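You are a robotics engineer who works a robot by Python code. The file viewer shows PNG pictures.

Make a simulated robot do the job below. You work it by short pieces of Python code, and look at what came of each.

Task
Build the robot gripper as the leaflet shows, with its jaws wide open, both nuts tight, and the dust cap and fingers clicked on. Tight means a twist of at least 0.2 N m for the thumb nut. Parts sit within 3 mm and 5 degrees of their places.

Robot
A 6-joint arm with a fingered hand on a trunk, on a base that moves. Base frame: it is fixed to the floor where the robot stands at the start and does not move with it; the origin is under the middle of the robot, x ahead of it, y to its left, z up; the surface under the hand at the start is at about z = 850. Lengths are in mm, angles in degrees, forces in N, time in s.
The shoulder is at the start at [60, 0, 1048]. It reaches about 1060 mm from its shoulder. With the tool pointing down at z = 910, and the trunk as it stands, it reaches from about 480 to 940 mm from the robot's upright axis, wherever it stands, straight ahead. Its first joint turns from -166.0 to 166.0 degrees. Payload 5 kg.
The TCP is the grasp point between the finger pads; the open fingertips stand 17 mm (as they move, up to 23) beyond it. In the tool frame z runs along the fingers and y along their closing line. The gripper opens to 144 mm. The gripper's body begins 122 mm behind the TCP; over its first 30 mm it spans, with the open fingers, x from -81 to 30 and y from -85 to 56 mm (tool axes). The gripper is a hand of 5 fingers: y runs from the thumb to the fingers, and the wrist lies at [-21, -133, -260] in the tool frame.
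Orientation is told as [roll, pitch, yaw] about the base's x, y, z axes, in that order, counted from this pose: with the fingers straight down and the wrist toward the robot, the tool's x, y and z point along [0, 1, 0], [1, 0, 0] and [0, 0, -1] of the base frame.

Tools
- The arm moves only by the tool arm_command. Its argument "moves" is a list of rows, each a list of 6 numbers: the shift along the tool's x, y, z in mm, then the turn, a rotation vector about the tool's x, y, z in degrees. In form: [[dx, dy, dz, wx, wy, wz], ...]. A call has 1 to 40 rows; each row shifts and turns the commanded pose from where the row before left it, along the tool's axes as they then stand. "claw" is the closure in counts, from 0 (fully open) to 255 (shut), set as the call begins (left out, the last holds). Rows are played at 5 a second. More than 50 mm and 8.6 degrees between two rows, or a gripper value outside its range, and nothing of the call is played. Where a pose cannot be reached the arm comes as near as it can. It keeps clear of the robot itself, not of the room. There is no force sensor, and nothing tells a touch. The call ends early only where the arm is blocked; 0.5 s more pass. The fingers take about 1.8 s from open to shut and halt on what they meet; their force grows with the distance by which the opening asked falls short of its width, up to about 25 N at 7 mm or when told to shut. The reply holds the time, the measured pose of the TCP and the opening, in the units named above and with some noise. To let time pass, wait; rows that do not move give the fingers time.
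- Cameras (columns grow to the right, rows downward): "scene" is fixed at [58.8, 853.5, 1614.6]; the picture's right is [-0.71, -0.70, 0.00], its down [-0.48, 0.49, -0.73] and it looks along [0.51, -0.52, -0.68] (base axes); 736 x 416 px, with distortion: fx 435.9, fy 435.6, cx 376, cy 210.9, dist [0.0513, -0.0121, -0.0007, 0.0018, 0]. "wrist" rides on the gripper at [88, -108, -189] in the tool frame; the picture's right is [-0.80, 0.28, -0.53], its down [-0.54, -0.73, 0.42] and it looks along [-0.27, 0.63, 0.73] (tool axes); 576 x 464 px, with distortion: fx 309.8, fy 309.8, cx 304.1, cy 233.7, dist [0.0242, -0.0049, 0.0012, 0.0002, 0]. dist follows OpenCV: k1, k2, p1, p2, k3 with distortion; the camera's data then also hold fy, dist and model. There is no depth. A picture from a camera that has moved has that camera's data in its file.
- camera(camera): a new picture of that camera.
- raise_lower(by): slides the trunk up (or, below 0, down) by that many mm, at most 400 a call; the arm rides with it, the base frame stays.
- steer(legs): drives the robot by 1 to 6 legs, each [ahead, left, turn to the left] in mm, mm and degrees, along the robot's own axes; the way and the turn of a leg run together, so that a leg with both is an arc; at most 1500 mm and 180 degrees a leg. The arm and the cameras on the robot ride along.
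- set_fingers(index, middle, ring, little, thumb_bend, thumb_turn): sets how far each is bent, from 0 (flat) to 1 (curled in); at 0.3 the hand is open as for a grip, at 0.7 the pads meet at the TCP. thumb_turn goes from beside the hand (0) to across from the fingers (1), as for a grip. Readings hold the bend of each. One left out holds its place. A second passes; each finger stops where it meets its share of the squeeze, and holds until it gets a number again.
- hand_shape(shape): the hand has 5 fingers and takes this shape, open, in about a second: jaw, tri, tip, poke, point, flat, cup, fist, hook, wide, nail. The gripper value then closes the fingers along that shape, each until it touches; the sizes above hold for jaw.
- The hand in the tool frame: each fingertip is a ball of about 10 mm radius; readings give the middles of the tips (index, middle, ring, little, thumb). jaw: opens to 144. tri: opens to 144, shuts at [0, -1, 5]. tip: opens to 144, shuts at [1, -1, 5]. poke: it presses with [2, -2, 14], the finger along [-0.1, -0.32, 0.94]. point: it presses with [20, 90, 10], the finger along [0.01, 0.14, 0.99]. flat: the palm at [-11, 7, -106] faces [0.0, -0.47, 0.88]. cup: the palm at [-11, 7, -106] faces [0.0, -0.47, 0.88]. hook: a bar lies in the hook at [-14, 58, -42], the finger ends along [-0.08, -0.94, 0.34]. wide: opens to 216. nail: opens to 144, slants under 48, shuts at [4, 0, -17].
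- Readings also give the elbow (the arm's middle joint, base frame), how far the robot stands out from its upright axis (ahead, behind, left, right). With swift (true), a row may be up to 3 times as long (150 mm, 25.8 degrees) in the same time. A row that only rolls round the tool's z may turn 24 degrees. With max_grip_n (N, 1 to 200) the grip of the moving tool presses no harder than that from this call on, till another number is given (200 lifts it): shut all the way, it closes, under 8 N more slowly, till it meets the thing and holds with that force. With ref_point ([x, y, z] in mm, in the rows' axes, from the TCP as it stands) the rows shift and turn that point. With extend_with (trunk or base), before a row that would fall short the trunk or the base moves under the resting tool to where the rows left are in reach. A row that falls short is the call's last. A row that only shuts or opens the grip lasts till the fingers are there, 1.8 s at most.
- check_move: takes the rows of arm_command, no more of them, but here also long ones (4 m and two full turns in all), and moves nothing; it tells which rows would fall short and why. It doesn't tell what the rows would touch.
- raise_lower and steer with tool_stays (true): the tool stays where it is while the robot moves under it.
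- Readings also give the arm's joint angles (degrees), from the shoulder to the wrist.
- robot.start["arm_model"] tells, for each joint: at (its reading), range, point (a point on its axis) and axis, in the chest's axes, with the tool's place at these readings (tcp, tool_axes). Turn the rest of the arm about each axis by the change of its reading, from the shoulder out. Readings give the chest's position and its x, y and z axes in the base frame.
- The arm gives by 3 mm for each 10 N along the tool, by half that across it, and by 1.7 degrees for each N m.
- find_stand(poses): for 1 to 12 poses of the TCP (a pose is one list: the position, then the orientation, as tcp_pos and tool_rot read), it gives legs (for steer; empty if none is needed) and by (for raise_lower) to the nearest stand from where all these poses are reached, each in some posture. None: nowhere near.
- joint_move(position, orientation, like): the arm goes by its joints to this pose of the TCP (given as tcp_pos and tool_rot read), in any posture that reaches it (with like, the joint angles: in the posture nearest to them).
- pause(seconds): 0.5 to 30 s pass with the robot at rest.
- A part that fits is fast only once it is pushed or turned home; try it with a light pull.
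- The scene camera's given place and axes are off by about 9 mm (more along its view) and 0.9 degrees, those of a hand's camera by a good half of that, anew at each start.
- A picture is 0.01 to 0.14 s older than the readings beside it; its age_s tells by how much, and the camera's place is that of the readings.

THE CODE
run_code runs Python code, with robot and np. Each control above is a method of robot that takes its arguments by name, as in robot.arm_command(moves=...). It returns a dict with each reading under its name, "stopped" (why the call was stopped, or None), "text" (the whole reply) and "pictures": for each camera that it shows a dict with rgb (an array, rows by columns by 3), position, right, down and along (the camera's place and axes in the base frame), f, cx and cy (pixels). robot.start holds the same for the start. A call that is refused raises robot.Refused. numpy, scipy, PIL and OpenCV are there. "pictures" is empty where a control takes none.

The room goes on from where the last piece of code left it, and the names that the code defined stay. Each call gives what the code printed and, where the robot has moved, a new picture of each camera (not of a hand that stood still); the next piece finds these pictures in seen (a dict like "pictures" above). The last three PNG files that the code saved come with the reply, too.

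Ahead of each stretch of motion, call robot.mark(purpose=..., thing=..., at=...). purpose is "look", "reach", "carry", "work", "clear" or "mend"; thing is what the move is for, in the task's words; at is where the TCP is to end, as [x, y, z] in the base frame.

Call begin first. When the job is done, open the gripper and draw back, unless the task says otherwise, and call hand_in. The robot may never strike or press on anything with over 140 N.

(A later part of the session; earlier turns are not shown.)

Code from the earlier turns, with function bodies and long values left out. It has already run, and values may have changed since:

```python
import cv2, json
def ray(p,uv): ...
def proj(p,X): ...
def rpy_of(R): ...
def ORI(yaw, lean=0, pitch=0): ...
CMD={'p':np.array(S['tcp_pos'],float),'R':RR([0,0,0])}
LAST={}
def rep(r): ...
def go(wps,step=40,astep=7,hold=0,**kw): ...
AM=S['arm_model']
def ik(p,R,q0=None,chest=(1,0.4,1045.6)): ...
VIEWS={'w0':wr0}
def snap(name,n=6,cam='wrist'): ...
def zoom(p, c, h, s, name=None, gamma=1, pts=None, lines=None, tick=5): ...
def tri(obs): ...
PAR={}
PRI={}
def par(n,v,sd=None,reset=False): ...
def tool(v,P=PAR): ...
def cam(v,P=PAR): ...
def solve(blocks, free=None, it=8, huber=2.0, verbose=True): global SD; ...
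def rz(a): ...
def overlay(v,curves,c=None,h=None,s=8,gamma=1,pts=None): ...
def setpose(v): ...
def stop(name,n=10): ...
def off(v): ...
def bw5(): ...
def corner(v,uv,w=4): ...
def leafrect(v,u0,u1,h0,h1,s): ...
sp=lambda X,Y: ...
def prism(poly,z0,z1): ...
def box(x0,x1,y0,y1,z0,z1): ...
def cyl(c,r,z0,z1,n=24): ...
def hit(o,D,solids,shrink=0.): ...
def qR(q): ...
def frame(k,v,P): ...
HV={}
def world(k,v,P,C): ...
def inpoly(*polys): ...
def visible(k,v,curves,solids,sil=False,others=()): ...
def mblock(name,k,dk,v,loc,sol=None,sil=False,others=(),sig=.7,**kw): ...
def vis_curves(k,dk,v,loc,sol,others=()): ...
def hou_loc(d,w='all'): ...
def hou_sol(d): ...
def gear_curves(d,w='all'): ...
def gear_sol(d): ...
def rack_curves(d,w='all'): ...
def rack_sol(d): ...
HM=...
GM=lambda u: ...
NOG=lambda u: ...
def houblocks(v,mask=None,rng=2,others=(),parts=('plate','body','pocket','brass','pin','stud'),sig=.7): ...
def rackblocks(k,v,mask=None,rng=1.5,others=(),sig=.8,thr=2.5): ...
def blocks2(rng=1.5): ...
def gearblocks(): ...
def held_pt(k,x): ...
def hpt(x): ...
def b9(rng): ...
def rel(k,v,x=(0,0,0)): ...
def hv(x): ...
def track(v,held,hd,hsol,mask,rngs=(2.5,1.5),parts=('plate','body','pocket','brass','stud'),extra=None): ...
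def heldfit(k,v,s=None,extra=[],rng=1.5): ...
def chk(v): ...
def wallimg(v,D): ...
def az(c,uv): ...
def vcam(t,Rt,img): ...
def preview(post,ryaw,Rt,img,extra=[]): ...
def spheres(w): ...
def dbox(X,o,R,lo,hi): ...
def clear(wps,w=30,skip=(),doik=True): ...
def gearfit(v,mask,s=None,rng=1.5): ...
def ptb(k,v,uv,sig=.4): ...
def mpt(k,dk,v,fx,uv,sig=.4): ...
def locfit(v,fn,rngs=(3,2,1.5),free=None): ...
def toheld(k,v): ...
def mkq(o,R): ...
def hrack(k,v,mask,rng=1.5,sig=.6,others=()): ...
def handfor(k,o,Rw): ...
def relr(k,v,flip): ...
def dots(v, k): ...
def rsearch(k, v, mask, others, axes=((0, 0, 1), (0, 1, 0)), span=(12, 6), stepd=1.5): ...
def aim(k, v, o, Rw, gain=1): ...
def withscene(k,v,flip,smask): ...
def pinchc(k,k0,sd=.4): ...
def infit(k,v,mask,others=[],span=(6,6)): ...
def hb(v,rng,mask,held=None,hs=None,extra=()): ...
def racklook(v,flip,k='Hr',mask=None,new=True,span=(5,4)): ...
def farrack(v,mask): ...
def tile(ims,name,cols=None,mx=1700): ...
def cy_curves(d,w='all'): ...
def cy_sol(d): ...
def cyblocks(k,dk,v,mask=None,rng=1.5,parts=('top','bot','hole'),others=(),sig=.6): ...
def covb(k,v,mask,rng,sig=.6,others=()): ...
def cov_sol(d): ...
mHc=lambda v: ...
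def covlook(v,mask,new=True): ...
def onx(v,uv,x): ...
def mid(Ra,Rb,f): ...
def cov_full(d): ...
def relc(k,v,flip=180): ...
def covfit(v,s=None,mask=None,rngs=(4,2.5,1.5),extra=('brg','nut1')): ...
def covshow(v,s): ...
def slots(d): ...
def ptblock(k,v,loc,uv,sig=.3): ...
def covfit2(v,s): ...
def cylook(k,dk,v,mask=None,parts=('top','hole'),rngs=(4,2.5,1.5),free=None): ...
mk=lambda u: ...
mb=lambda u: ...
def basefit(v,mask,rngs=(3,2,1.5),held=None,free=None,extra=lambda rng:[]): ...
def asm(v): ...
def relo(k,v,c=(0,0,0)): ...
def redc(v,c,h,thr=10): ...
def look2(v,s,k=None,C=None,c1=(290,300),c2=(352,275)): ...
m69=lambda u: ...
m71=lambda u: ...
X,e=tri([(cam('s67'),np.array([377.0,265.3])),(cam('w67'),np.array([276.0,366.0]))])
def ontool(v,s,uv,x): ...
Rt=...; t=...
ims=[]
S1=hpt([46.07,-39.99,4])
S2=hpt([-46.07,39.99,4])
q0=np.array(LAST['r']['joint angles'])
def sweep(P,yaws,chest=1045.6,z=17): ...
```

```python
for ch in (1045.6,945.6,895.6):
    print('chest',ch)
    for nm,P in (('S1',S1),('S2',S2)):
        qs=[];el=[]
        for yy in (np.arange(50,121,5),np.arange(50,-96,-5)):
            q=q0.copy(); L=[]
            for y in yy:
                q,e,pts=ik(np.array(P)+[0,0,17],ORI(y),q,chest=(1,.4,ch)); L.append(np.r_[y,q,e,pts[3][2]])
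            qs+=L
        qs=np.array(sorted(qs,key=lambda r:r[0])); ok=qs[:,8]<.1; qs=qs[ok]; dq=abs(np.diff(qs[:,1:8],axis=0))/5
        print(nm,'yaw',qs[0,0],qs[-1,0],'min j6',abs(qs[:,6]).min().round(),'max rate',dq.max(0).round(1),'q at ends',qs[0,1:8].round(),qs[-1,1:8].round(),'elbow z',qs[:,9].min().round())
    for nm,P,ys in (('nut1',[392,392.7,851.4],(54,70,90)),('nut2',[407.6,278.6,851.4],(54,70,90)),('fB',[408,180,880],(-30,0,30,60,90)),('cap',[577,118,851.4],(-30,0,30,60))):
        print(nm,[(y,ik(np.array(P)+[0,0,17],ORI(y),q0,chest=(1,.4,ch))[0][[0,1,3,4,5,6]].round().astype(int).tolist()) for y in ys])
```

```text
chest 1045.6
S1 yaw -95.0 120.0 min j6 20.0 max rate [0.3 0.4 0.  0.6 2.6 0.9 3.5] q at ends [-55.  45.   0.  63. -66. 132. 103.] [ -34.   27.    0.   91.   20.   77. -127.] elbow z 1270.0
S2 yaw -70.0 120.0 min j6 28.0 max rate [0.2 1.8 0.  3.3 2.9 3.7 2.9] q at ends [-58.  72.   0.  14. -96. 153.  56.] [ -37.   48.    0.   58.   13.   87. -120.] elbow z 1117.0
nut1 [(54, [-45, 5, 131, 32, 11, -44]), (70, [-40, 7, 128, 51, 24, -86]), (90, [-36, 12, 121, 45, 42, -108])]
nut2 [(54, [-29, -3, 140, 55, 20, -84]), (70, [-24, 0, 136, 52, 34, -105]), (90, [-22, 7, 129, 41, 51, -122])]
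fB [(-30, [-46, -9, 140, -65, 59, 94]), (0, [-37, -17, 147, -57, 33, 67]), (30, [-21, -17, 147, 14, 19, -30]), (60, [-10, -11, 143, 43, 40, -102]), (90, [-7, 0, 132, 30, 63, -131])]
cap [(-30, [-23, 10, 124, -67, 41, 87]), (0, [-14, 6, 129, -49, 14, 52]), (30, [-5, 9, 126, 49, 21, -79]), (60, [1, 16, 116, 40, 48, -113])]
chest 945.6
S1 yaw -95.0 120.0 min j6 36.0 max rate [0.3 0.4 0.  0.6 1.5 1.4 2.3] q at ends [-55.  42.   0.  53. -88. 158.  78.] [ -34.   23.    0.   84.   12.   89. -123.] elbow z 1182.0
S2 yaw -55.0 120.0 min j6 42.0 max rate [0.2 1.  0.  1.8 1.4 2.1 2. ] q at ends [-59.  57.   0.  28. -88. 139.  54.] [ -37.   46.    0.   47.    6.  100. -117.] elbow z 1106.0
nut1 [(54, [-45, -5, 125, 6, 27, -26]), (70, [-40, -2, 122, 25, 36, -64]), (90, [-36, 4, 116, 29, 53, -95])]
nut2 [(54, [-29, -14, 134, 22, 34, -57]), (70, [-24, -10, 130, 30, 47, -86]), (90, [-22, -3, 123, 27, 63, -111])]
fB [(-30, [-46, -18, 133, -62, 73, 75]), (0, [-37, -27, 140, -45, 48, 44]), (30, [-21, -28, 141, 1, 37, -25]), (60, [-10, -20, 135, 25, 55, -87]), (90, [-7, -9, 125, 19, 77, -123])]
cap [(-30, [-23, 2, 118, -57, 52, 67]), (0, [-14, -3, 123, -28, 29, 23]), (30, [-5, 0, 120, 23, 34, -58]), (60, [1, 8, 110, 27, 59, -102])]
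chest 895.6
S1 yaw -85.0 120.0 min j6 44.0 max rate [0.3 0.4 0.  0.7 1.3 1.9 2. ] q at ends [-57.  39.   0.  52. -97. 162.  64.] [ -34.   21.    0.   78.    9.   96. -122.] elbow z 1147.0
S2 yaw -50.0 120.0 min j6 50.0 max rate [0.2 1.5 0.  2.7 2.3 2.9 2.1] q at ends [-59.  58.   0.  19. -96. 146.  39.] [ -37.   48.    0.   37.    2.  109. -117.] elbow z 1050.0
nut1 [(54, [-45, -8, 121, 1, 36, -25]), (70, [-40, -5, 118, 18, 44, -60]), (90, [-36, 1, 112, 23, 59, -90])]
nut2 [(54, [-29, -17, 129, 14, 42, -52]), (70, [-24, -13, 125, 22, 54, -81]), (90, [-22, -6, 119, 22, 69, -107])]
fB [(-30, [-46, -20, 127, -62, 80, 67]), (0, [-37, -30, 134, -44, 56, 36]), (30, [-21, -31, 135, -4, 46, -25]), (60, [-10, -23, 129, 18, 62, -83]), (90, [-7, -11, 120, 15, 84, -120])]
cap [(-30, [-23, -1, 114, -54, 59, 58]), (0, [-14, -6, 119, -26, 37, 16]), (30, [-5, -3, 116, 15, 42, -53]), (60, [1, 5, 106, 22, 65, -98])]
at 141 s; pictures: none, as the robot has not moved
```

```python
p0=CMD['p'].copy()
robot.mark(purpose='work',thing='bearing',at=(p0+[1,0,-4]).tolist())
go([(p0+[1.2,-.3,-4.2],None,1.4)],hold=1)
print('z off',np.array(LAST['r']['tcp_pos'])-CMD['p'])
TP=np.array([0.5,-0.8,0.])
Rn=ORI(110,0,0)
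pn=np.r_[PAR['nut1'][:2],851.4+16.5]-Rn@TP
robot.mark(purpose='clear',thing='bearing',at=[470,440,965])
wps=[(p0+[0,0,12],None,8),([470,438,962],mid(CMD['R'],Rn,.25),30)]
go(wps)
robot.mark(purpose='reach',thing='thumb nut',at=pn.tolist())
r=robot.hand_shape(shape='tip'); rep(r); LAST['r']=r
wps=[(pn+[-1.5,0,120],Rn,30)]
clear(wps,60)
go(wps,claw=182,max_grip_n=12)
stop('w72'); snap('s72',8,'scene'); HV['s72']='w72'
```

```text
t 142.8 stop None tcp [497.9, 457.4, 912.0] [0.7, 4.3, 53.8] cmd [497.9 455.5 906.1] [ 0.6  4.4 53.9] w 3.3 J [-41.9, 19.6, 0.0, 102.7, 8.0, 30.6, -31.6]
z off [0.0059731  1.86730895 5.91760979]
t 144.8 stop None tcp [468.4, 439.0, 964.9] [0.9, 3.3, 68.2] cmd [470. 438. 962.] [ 0.9  3.3 68. ] w 4.1 J [-39.4, 12.8, 0.0, 104.1, 17.1, 42.2, -58.3]
t 145.7 stop None tcp [468.4, 439.2, 965.0] [0.9, 3.3, 68.0] cmd [470. 438. 962.] [ 0.9  3.3 68. ] w 136.3 J [-39.4, 12.8, 0.0, 104.1, 17.0, 42.2, -58.0]
{'leaf': (117, 8, [460.0, 432.0, 965.0]), 'fA': (133, 8, [460.0, 432.0, 965.0]), 'fB': (151, 3, [391.0, 394.0, 988.0]), 'hou': (46, 0, [460.0, 432.0, 965.0]), 'wall': (352, 14, [460.0, 432.0, 965.0]), 'table': (94, 0, [460.0, 432.0, 965.0])} ikerr 0.0
qmin [ -39.    9.    0.  105.   20.   45. -115.] qmax [-35.  12.   0. 106.  24.  72. -67.] maxstep [1. 1. 0. 1. 2. 4. 8.]
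t 147.7 stop None tcp [389.6, 392.5, 991.8] [-0.2, -0.3, 109.9] cmd [390.7 393.7 987.9] [ -0.   0. 110.] w 46.2 J [-34.6, 8.5, 0.0, 106.7, 21.9, 72.0, -115.0]
w72 t [391.12 393.05 991.01] [ -0.18  -0.35 109.79] read-cmd [-1.1 -1.2  3.9] cam-cmd [-0.1  0.2  5.4] tips [1.2, 32.1, 6.3] [-0.3, -34.2, 4.1]
at 148 s; pictures: scene, wrist
```

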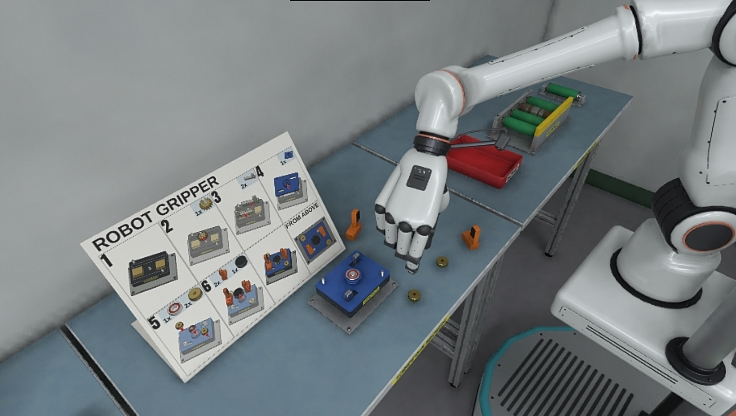

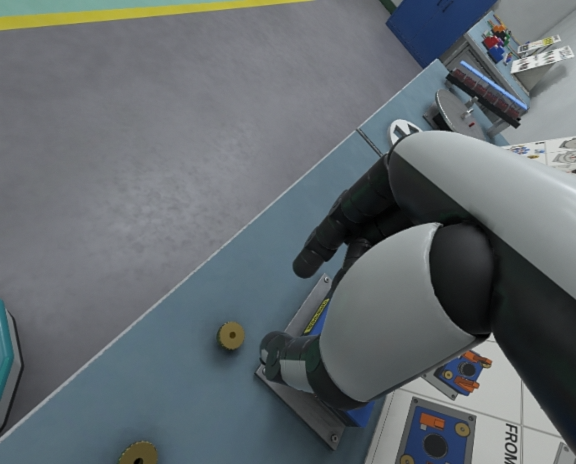

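```python
print(LAST['r']['fingertips'])
def asmclear(p,R,w=40,extra=()):
    Sx=spheres(w); X=(Sx[:,:3]@R.T+p-PAR['hou'][:3])@rz(PAR['hou'][3]); rad=Sx[:,3]
    def db(lo,hi): d=np.maximum(np.maximum(np.array(lo)-X,X-np.array(hi)),0); return np.linalg.norm(d,axis=1)-rad
    O={'cover':((-63,-49.3,-44),(63,49.3,4)),'plate':((-80,-60,-48),(80,60,-44)),'S1':((43,-43,0),(49,-37,16.4)),'S2':((-49,37,0),(-43,43,16.4)),'pN':((-49.2,-32.2,0),(-35.2,-22.2,23.4)),'pF':((33.6,22,0),(47.6,32,23.4)),'boss':((-16,-16,0),(16,16,21.6))}
    O.update(dict(extra))
    return {k:(round(float(db(*o).min()),1),int(db(*o).argmin())) for k,o in O.items()}
print(asmclear(pn,Rn))
B=cylook('nut1','nutd','w72',None,('top','hole'))
a=overlay('w72',world('nut1','w72',PAR,cy_curves(PAR['nutd'])),h=(30,30),s=12,gamma=.6)
b=overlay('s72',asm('s72')+world('bs','s72',PAR,cy_curves(PAR['brgd'],'top')),c=(352,283),h=(45,45),s=10,gamma=.6)
tile([a,b],'a.png',2)
```

```text
[[1.2, 32.1, 6.3], [-13.0, -6.4, -66.6], [-35.0, -10.6, -79.2], [-52.6, -11.6, -87.9], [-0.3, -34.2, 4.1]]
{'cover': (12.8, 8), 'plate': (30.3, 3), 'S1': (14.0, 8), 'S2': (97.4, 8), 'pN': (46.4, 8), 'pF': (62.4, 8), 'boss': (24.5, 8)}
w72 d [-0.71  1.32 -0.06  0.01  0.01  0.  ] tool [390.41 394.37 990.95] nut1 in tool [ -0.59  -2.88 124.24]
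at 148 s; pictures: a.png
```

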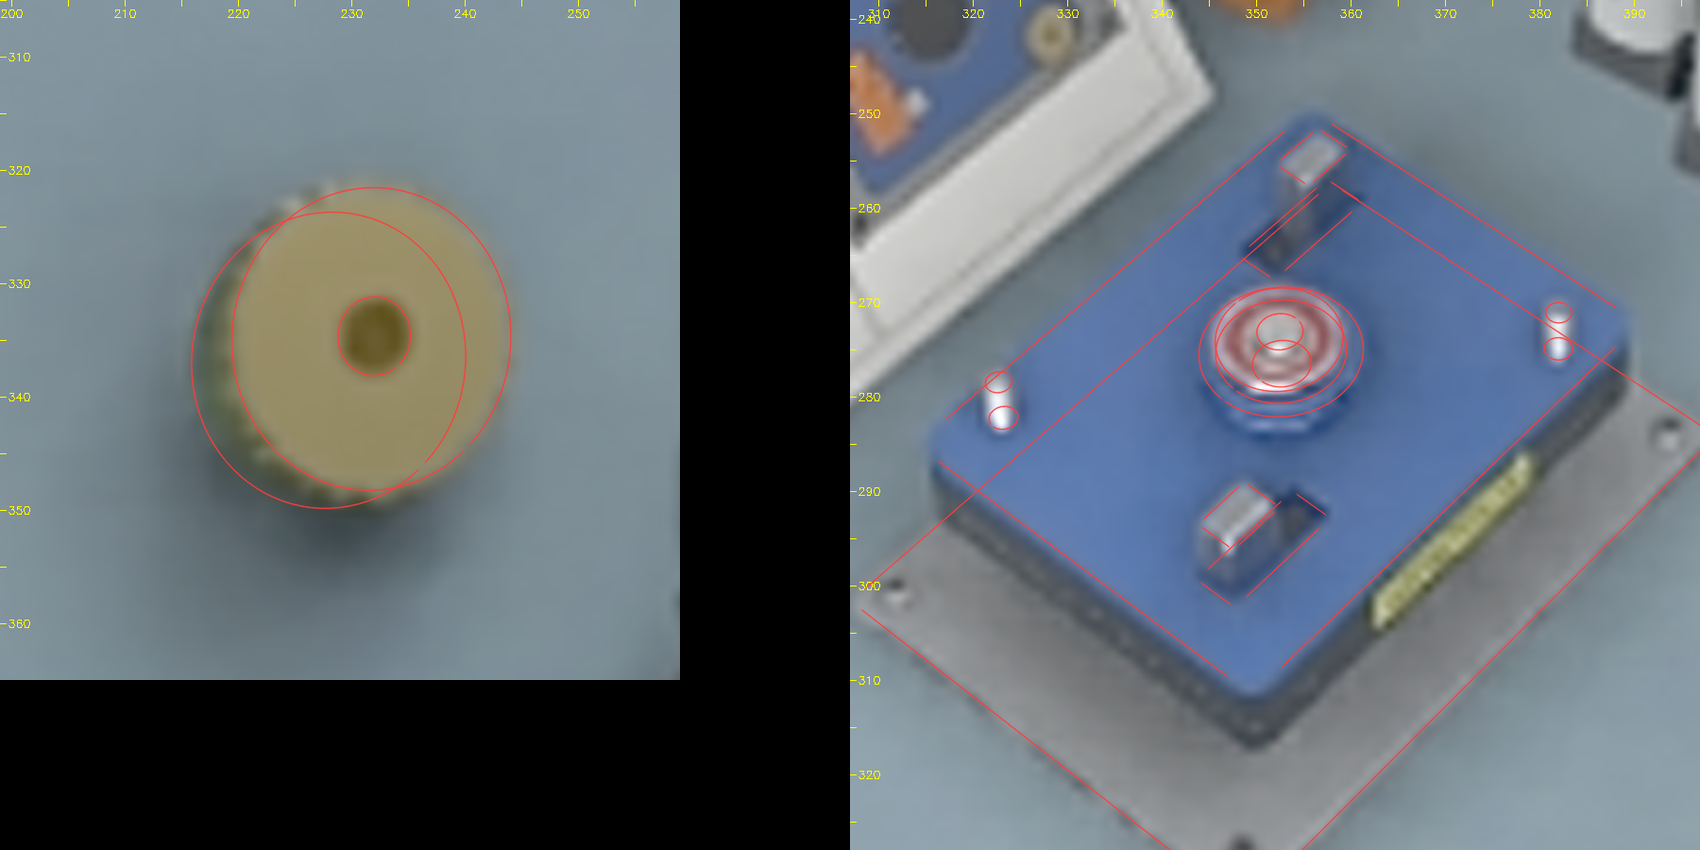

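```python
r=robot.raise_lower(by=-100); LAST['r']=r; CMD['p']=CMD['p']+[0,0,-100]; rep(r); print(r['chest position'])
stop('w73')
B=cylook('nut1','nutd','w73',HM['w28'],('top','hole'))
a=overlay('w73',world('nut1','w73',PAR,cy_curves(PAR['nutd'])),h=(55,55),s=8,gamma=.6)
tile([a],'a.png',1)
```

```text
t 149.4 stop None tcp [389.2, 393.1, 892.6] [0.2, -0.1, 109.9] cmd [390.7 393.7 887.9] [ -0.   0. 110.] w 42.1 J [-34.6, 8.8, 0.0, 106.3, 21.5, 72.5, -114.7]
[0.5, 2.6, 947.4]
w73 t [391.23 393.04 890.69] [  0.21  -0.16 109.91] read-cmd [-1.5 -0.6  4.7] cam-cmd [ 0.6 -0.4  3.7] tips [0.4, 31.2, 5.0] [-0.3, -31.7, 4.9]
w73 d [-0.55  1.26 -0.7  -0.    0.01  0.  ] tool [390.67 394.31 889.99] nut1 in tool [-0.84 -2.   23.28]
at 149 s; pictures: scene, wrist, a.png
```

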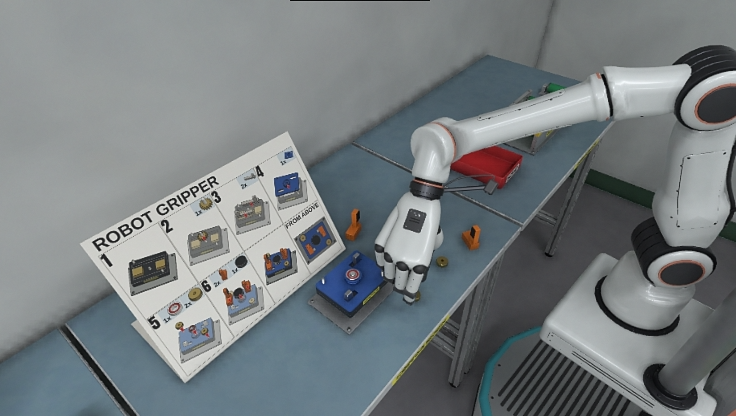

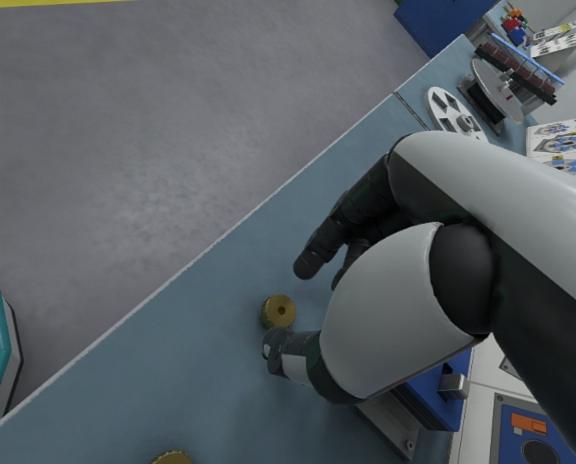

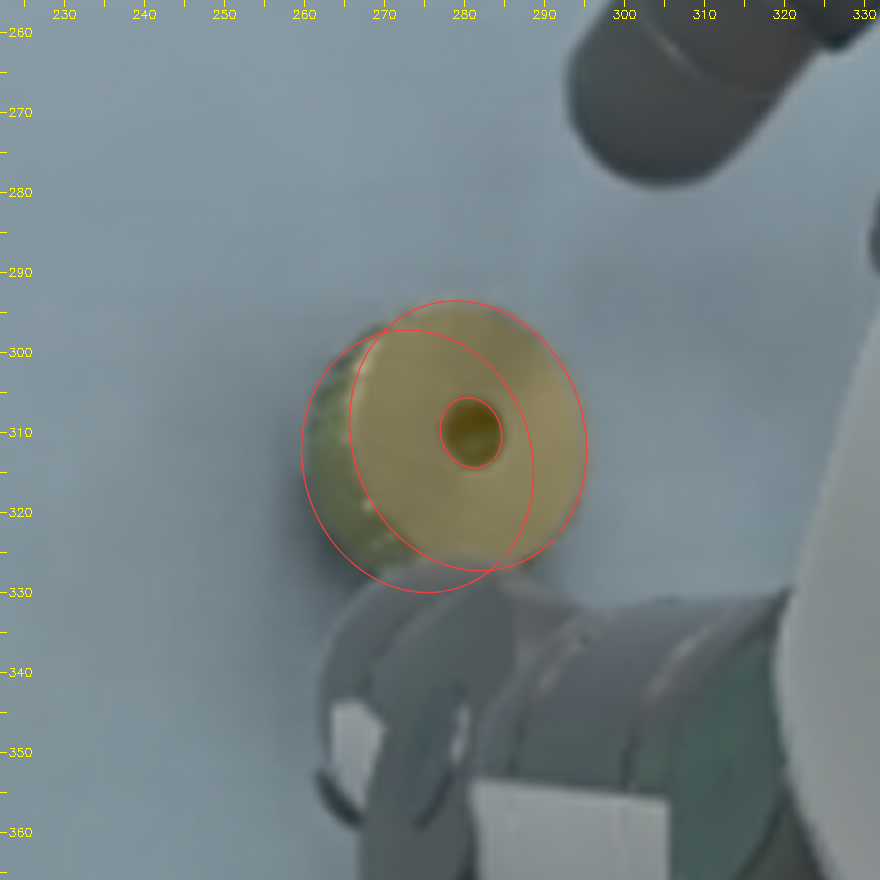

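```python
p1=CMD['p']+CMD['R']@[-1.2,-1.4,22.6]
go([(p1+[0,0,6],None,9),(p1,None,3)])
print('z off',np.array(LAST['r']['tcp_pos'])-CMD['p'])
go([],hold=5,claw=255,max_grip_n=10)
stop('w74')
mn=lambda u:u[1]<307 and not(u[1]<288 and u[0]>291)
B=cylook('nut1','nutd','w74',mn,('top','hole'))
a=overlay('w74',world('nut1','w74',PAR,cy_curves(PAR['nutd'])),c=(295,300),h=(45,45),s=9,gamma=.6)
tile([a,zoom(VIEWS['w74'],(295,300),(45,45),9,gamma=.6)],'a.png',2)
```

```text
t 150.6 stop None tcp [390.1, 391.6, 868.8] [0.2, -0.1, 109.9] cmd [392.3 392.8 865.3] [ -0.   0. 110.] w 42.1 J [-34.5, 10.2, 0.0, 108.0, 23.5, 69.8, -116.3]
z off [-2.24073051 -1.1537679   3.5       ]
t 153.0 stop None tcp [390.2, 391.4, 868.4] [0.2, -0.1, 109.9] cmd [392.3 392.8 865.3] [ -0.   0. 110.] w 22.9 J [-34.5, 10.2, 0.0, 108.0, 23.6, 69.7, -116.4]
w74 t [392.67 391.77 867.06] [  0.14  -0.11 109.88] read-cmd [-2.1 -1.4  3.1] cam-cmd [ 0.7 -0.7  2.2] tips [1.0, 20.8, 3.9] [0.0, -20.1, 4.6]
w74 d [-1.62  1.08 -0.8  -0.01  0.01  0.  ] tool [391.06 392.86 866.27] nut1 in tool [-0.88 -0.45 -0.44]
at 153 s; pictures: scene, wrist, a.png
```

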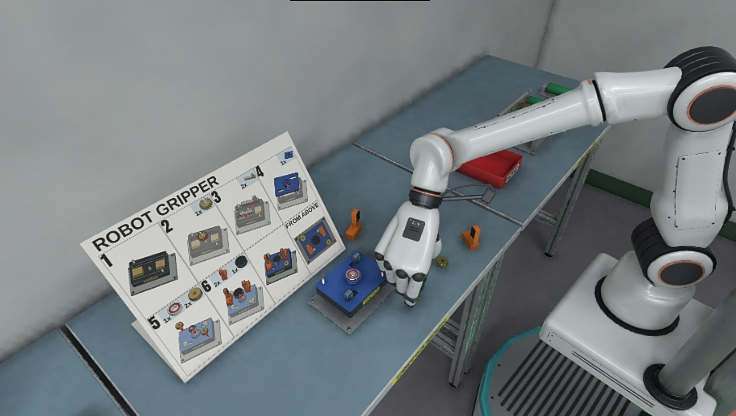

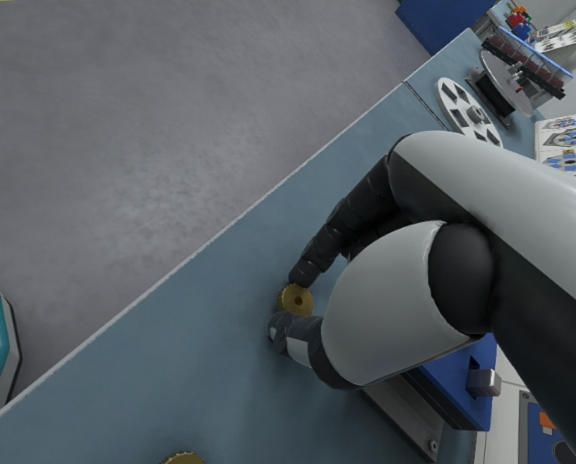

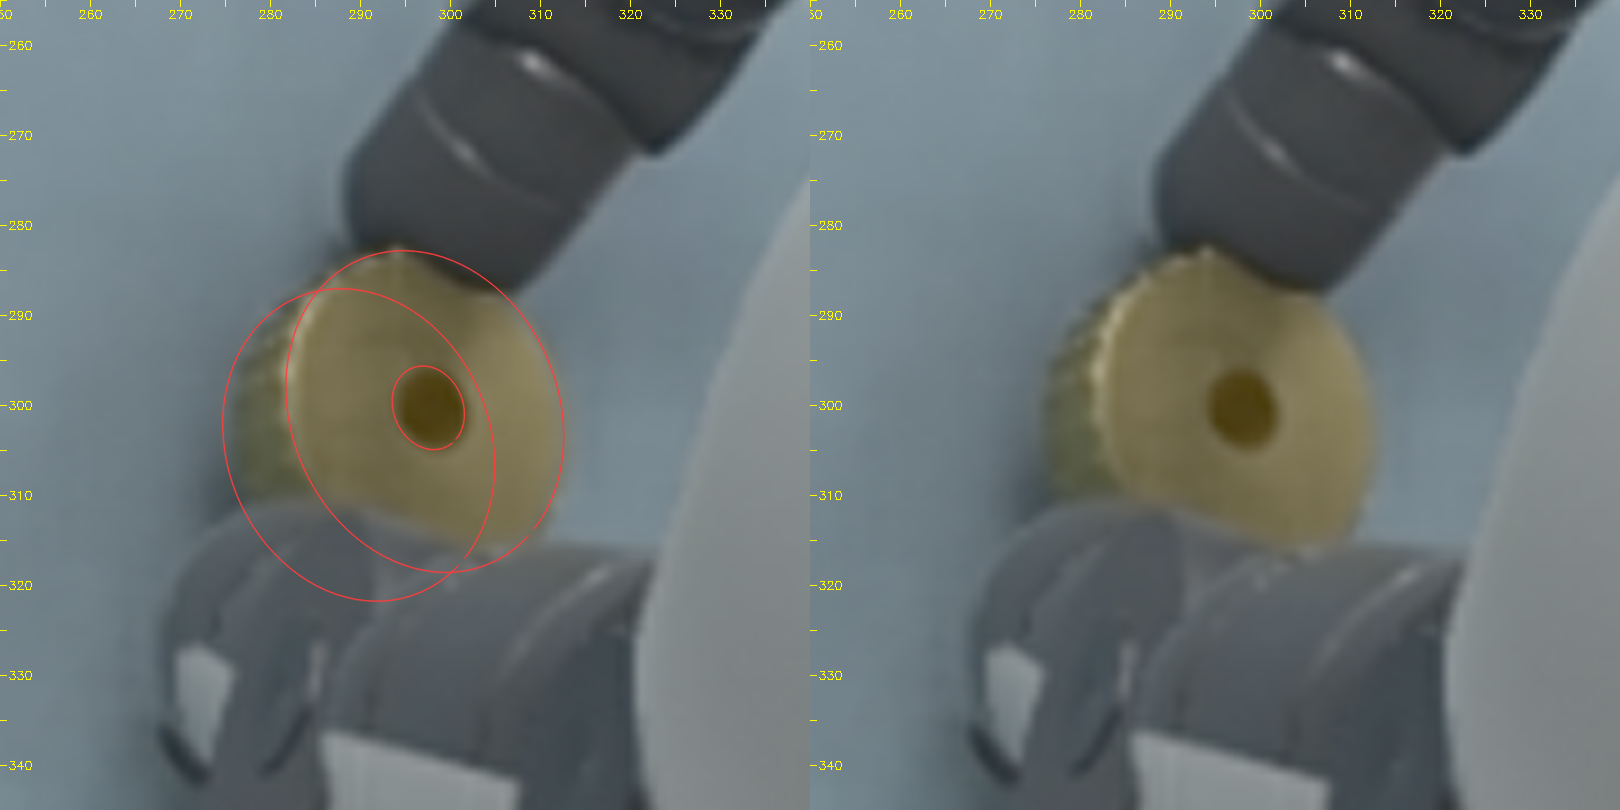

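```python
robot.mark(purpose='carry',thing='thumb nut',at=(S1+[0,0,26]).tolist())
par('Hn',[-0.5,-1.2,0.2,0,0,0],[1,1,.8,.01,4,4],reset=True)
for rng in (2,1.5):
    solve(cyblocks('Hn','nutd','w74',mn,rng,('top','hole')),free=['Hn'],it=4,verbose=False)
print('before lift',PAR['Hn'].round(2))
go([(CMD['p']+[0,0,8],None,4),(CMD['p']+[0,0,24],None,8)])
stop('w75')
for rng in (3,2,1.5):
    solve(cyblocks('Hn','nutd','w75',mn,rng,('top','hole','bot')),free=['Hn'],it=4,verbose=False)
print('after lift',PAR['Hn'].round(2),SD)
a=overlay('w75',world('Hn','w75',PAR,cy_curves(PAR['nutd'])),c=(295,300),h=(45,45),s=9,gamma=.6)
tile([a,zoom(VIEWS['w75'],(295,300),(45,45),9,gamma=.6)],'a.png',2)
```

```text
before lift [-0.47 -0.94  0.38  0.   -3.06  1.45]
t 154.3 stop None tcp [391.6, 393.8, 893.0] [0.2, -0.1, 109.9] cmd [392.3 392.8 889.3] [ -0.   0. 110.] w 22.8 J [-34.6, 9.0, 0.0, 106.1, 21.4, 72.6, -114.7]
w75 t [393.64 393.03 891.55] [  0.04  -0.06 109.9 ] read-cmd [-0.7  1.   3.7] cam-cmd [2.2 0.7 3. ] tips [1.0, 20.8, 3.9] [0.0, -20.1, 4.6]
after lift [-0.28 -1.23  0.04 -0.   -2.3   1.52] {'Hn': array([0.37192767, 0.2726702 , 0.64645421, 0.01      , 0.90245628, 1.31761925])}
at 154 s; pictures: scene, wrist, a.png
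```

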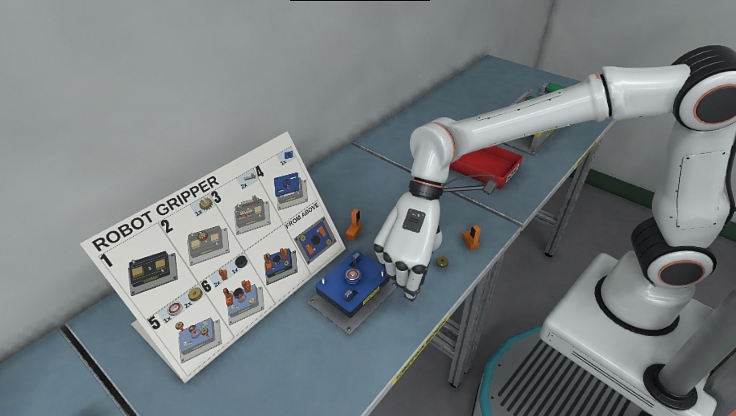

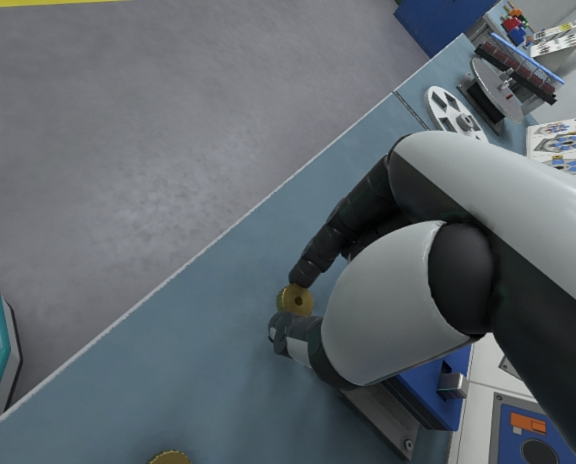

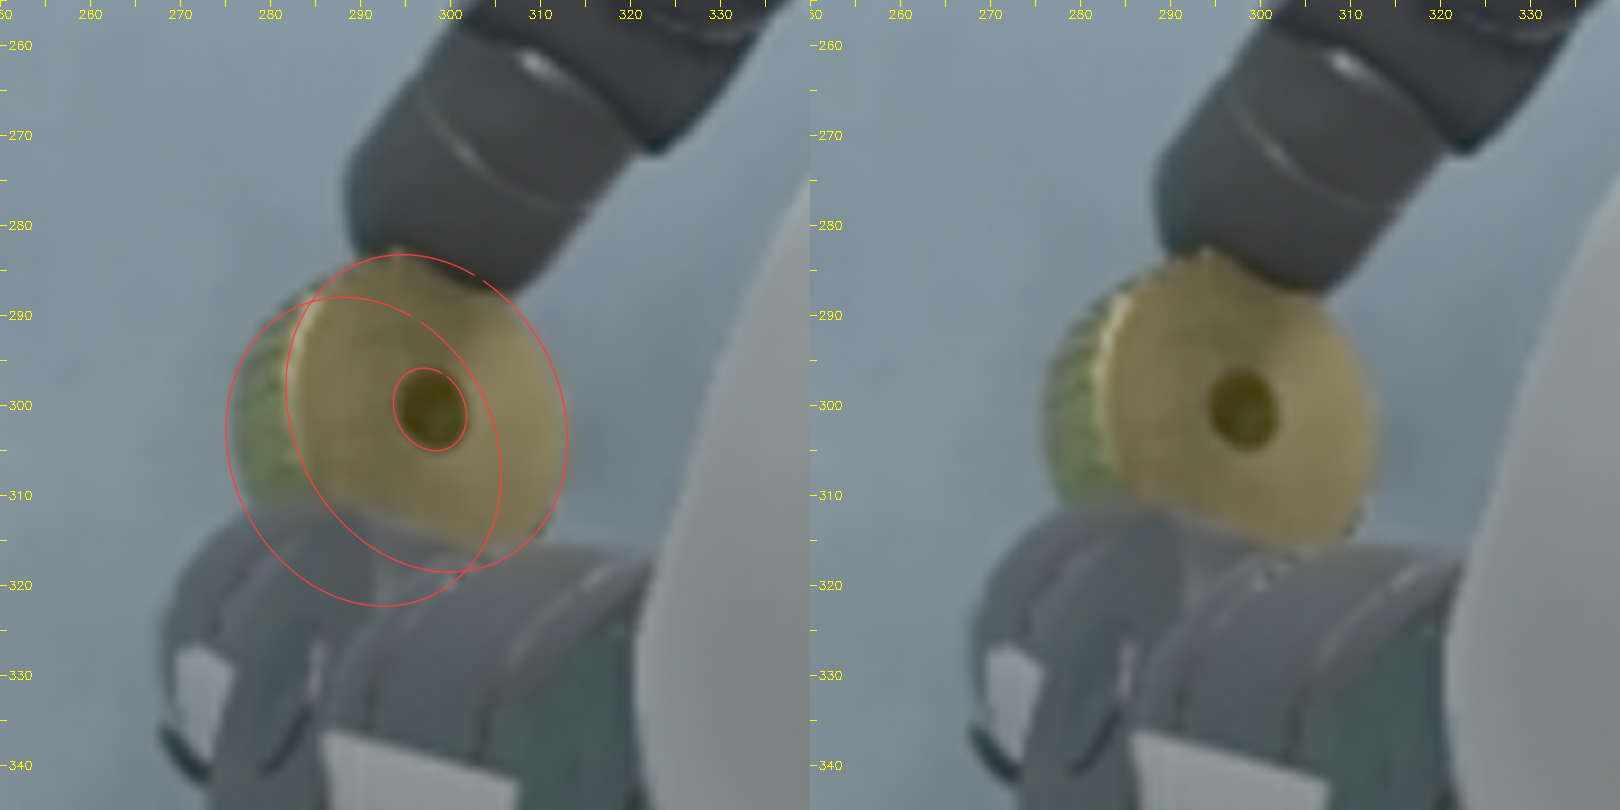

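```python
PAR['Hn'][:]=[-0.4,-1.2,0.1,0,0,0]; PRI['Hn']=(PAR['Hn'].copy(),np.array([.5,.5,.4,.01,.5,.5]))
p,R=aim('Hn','w75',S1+[0,0,12.3+15.3+4],rz(110)); p=p+[1.0,-.7,0]; print(p.round(1),rpy_of(R).round(2))
wps=[([404,399,930],None,20),([440,417,944],Rn,22),(p+[0,0,4],Rn,12),(p,Rn,4)]
go(wps,hold=1)
stop('w76'); snap('s76',8,'scene'); HV['s76']='w76'
B76=basefit('w76',HM['w28'],held=('Hn',cy_sol(PAR['nutd'])))
print(relo('Hn','w76',(46.07,-39.99,4)))
a=overlay('w76',asm('w76')+world('Hn','w76',PAR,cy_curves(PAR['nutd'],'top')),c=(330,320),h=(120,140),s=4,gamma=.6)
b=overlay('s76',asm('s76')+world('Hn','s76',PAR,cy_curves(PAR['nutd'],'top')),c=(375,268),h=(25,25),s=16,gamma=.6)
tile([a,b],'a.png',2)
tile([zoom(VIEWS['w76'],(290,300),(45,45),10,gamma=.6),zoom(VIEWS['s76'],(378,268),(25,25),18,gamma=.6)],'b.png',2)
```

```text
[453.7 423.4 932.6] [ -0.04   0.06 110.1 ]
t 156.2 stop None tcp [453.3, 421.8, 934.6] [0.4, 0.0, 109.9] cmd [453.7 423.4 932.6] [ -0.  -0. 110.] w 22.8 J [-33.5, 17.9, 0.0, 88.3, 15.4, 82.0, -112.6]
w76 t [455.14 422.33 933.63] [  0.29  -0.   109.91] read-cmd [-0.4 -1.6  2. ] cam-cmd [ 2.4 -0.7  1. ] tips [1.0, 20.8, 3.9] [0.0, -20.1, 4.6]
w76 d [-0.    1.71 -0.87  0.01  0.09  0.01] tool [455.14 424.03 932.76]
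(array([ 0.42,  1.14, 29.48]), 'lean', array([-0.1,  0.4]))
at 156 s; pictures: scene, wrist, a.png, b.png
```

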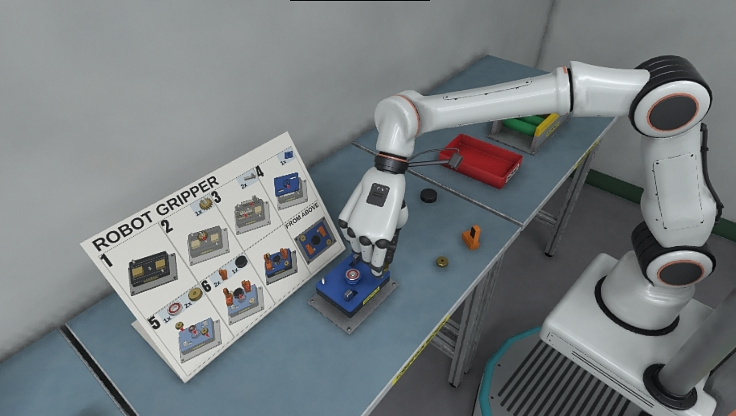

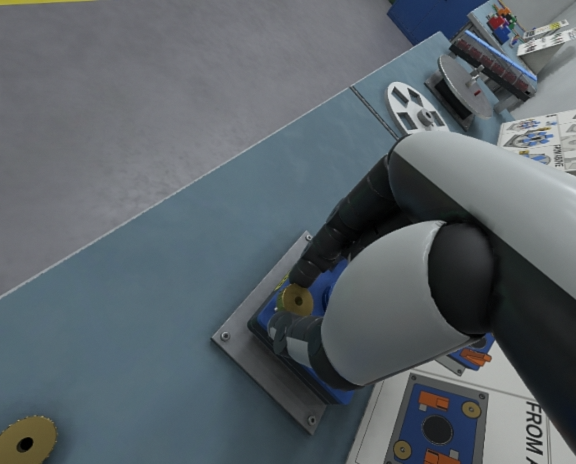

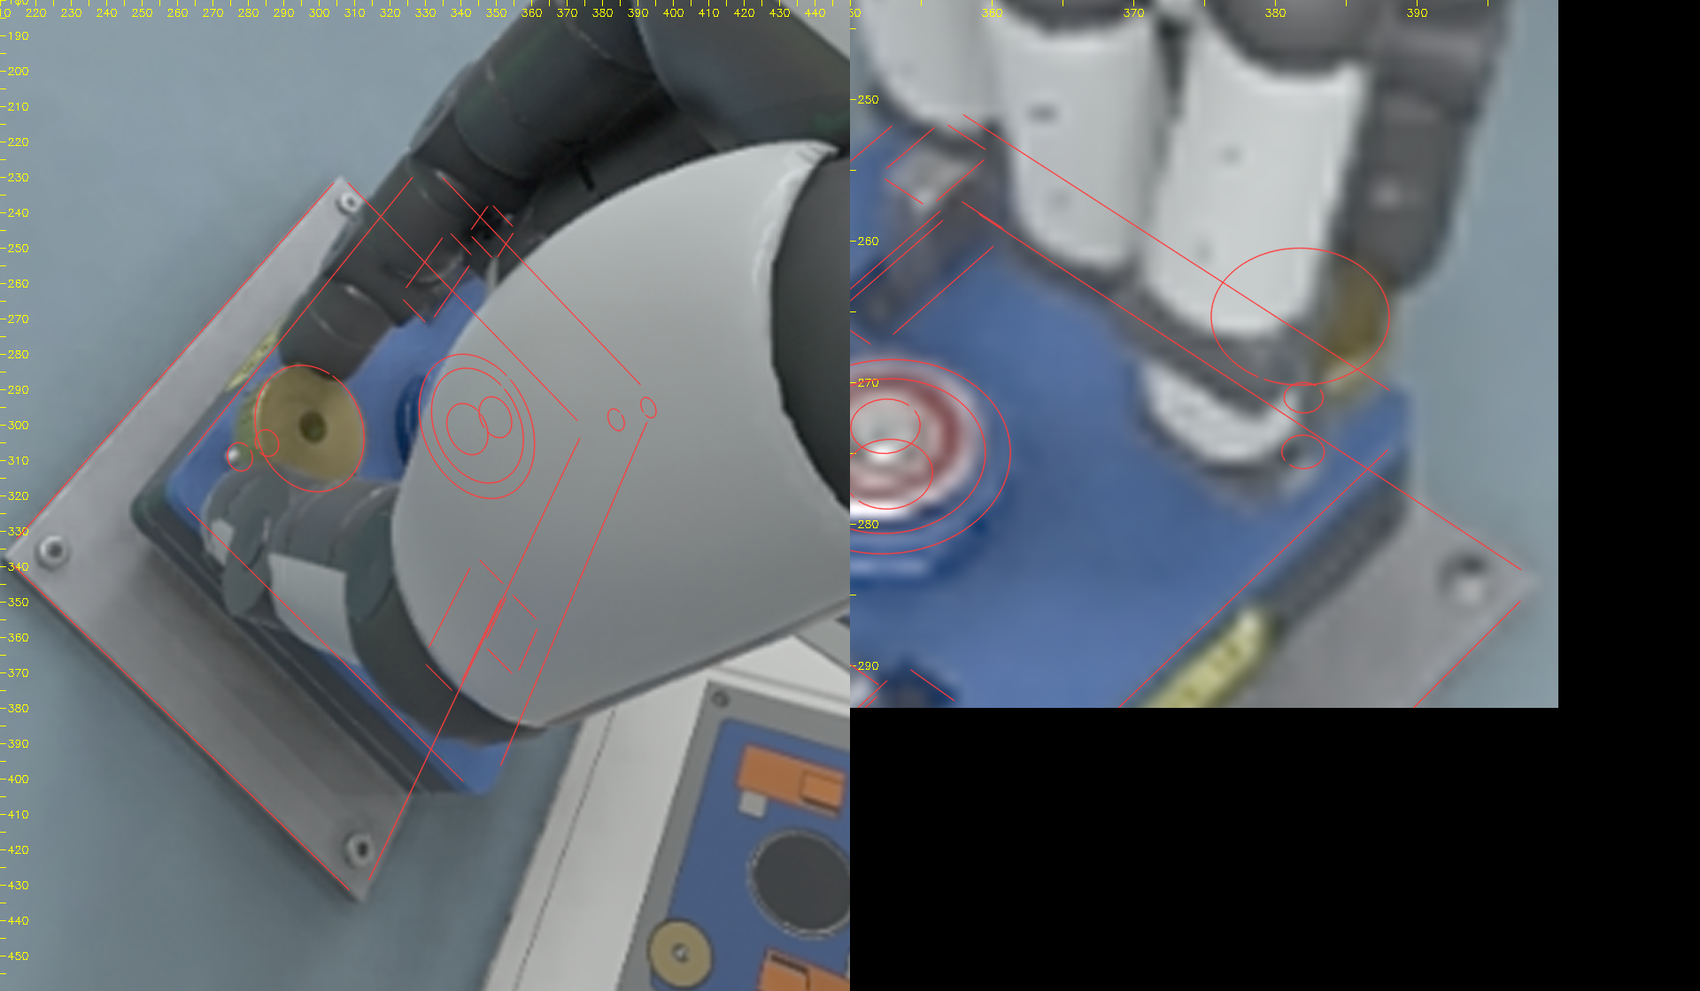

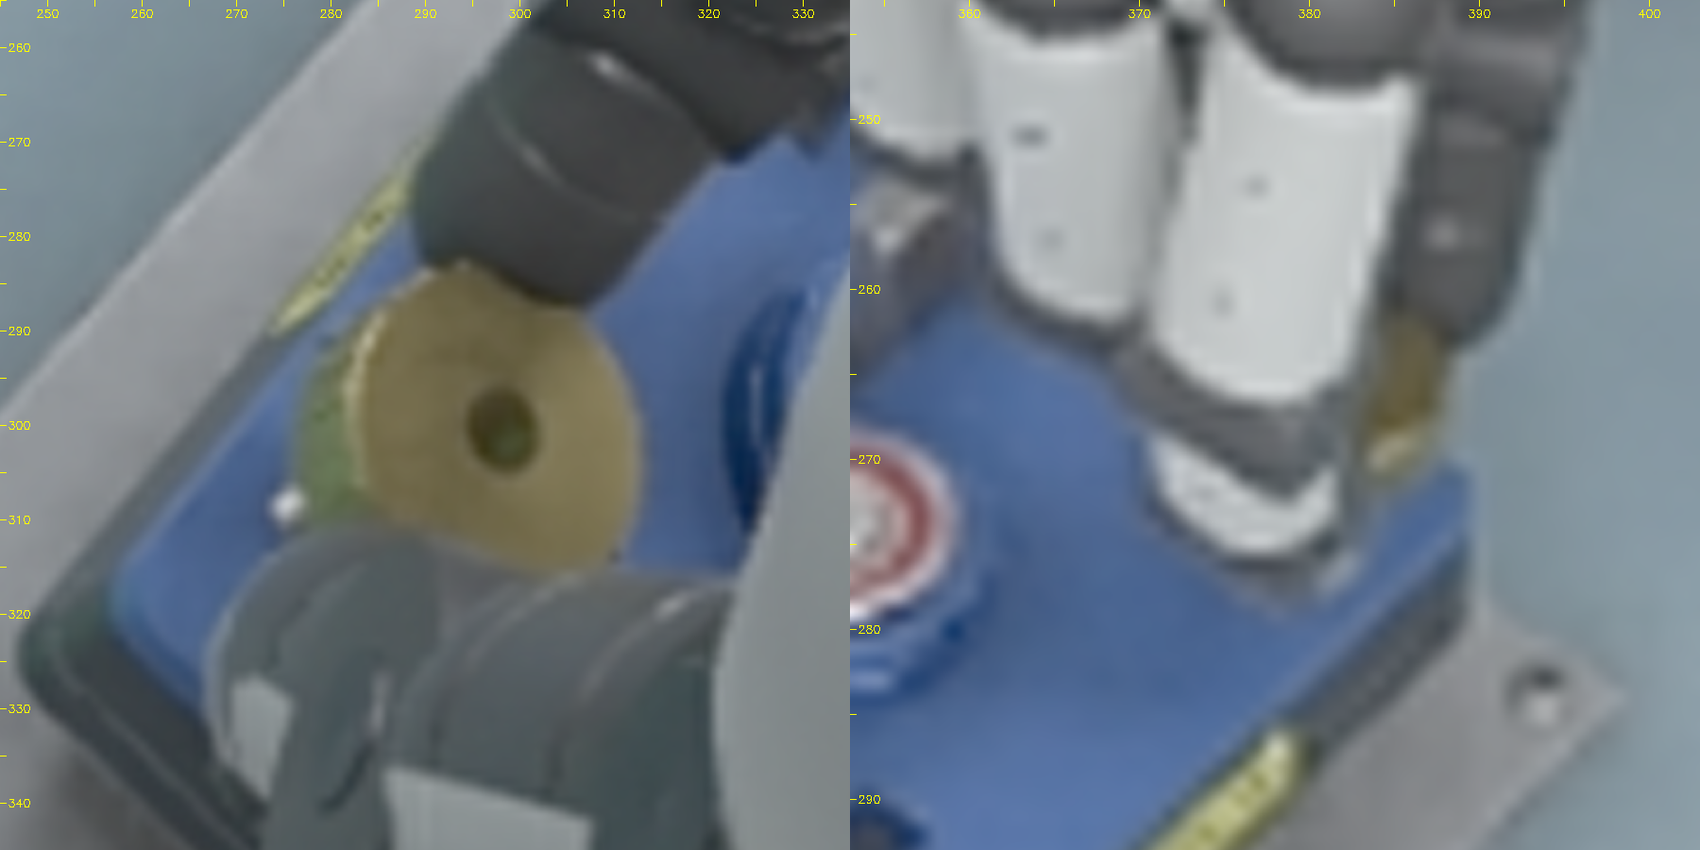

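```python
def polymask(P):
    P=np.array(P,np.float32).reshape(-1,1,2); return lambda u: cv2.pointPolygonTest(P,(float(u[0]),float(u[1])),True)<-2
HM['tipn']=polymask([(274,296),(283,285),(288,272),(303,250),(327,222),(345,194),(392,146),(405,128),(576,170),(576,464),(560,464),(492,334),(362,392),(338,391),(308,369),(272,354),(266,330),(274,313)])
def nutfit(v,S,extra=(),k='Hn'):
    B=basefit(v,HM['tipn'],extra=lambda rng:sum([cyblocks(kk,'nutd',v,HM['tipn'],rng,('top','hole')) for kk in extra],[]))
    print('nut rel',relo(k,v,S)); return B
s1l=(46.07,-39.99,4); s2l=(-46.07,39.99,4)
nutfit('w76',s1l,('nut2',))
e=relo('Hn','w76',s1l)[0]
p0=CMD['p']+hv([-e[0],-e[1],0]); print(p0-CMD['p'])
robot.mark(purpose='work',thing='thumb nut',at=(S1+[0,0,20]).tolist())
go([(p0+[0,0,-.5],None,2),(p0+[0,0,-5.5],None,1.3)],hold=1)
stop('w77'); snap('s77',8,'scene'); HV['s77']='w77'
nutfit('w77',s1l,('nut2',))
def nutshow(v,s=None,k='Hn',c2=(378,268)):
    ims=[zoom(VIEWS[v],(295,300),(45,45),9,gamma=.6),overlay(v,asm(v)+world(k,v,PAR,cy_curves(PAR['nutd'])),c=(295,300),h=(45,45),s=9,gamma=.6)]
    if s: ims+=[zoom(VIEWS[s],c2,(25,25),16,gamma=.6),overlay(s,asm(s)+world(k,s,PAR,cy_curves(PAR['nutd'])),c=c2,h=(25,25),s=16,gamma=.6)]
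    tile(ims,'a.png',2)
nutshow('w77','s77')
```

```text
w76 d [-0.39  1.75 -0.88  0.03  0.05 -0.07] tool [454.75 424.08 932.75]
nut rel (array([ 0.35,  0.75, 29.46]), 'lean', array([-0. ,  0.3]))
[-0.77310153  0.29548948  0.        ]
t 157.5 stop None tcp [453.5, 423.1, 929.8] [0.2, 0.1, 109.9] cmd [452.9 423.7 927.1] [ -0.  -0. 110.] w 22.8 J [-33.5, 17.9, 0.0, 89.0, 15.9, 81.2, -112.8]
w77 t [454.64 423.39 928.9 ] [  0.24  -0.07 109.92] read-cmd [ 0.6 -0.6  2.7] cam-cmd [2.2 0.6 2.6] tips [1.0, 20.8, 3.9] [0.0, -20.1, 4.6]
w77 d [-0.41  0.7  -1.2   0.02  0.   -0.05] tool [454.23 424.09 927.7 ]
nut rel (array([ 0.3 ,  0.24, 24.41]), 'lean', array([0. , 0.2]))
at 158 s; pictures: scene, wrist, a.png
```

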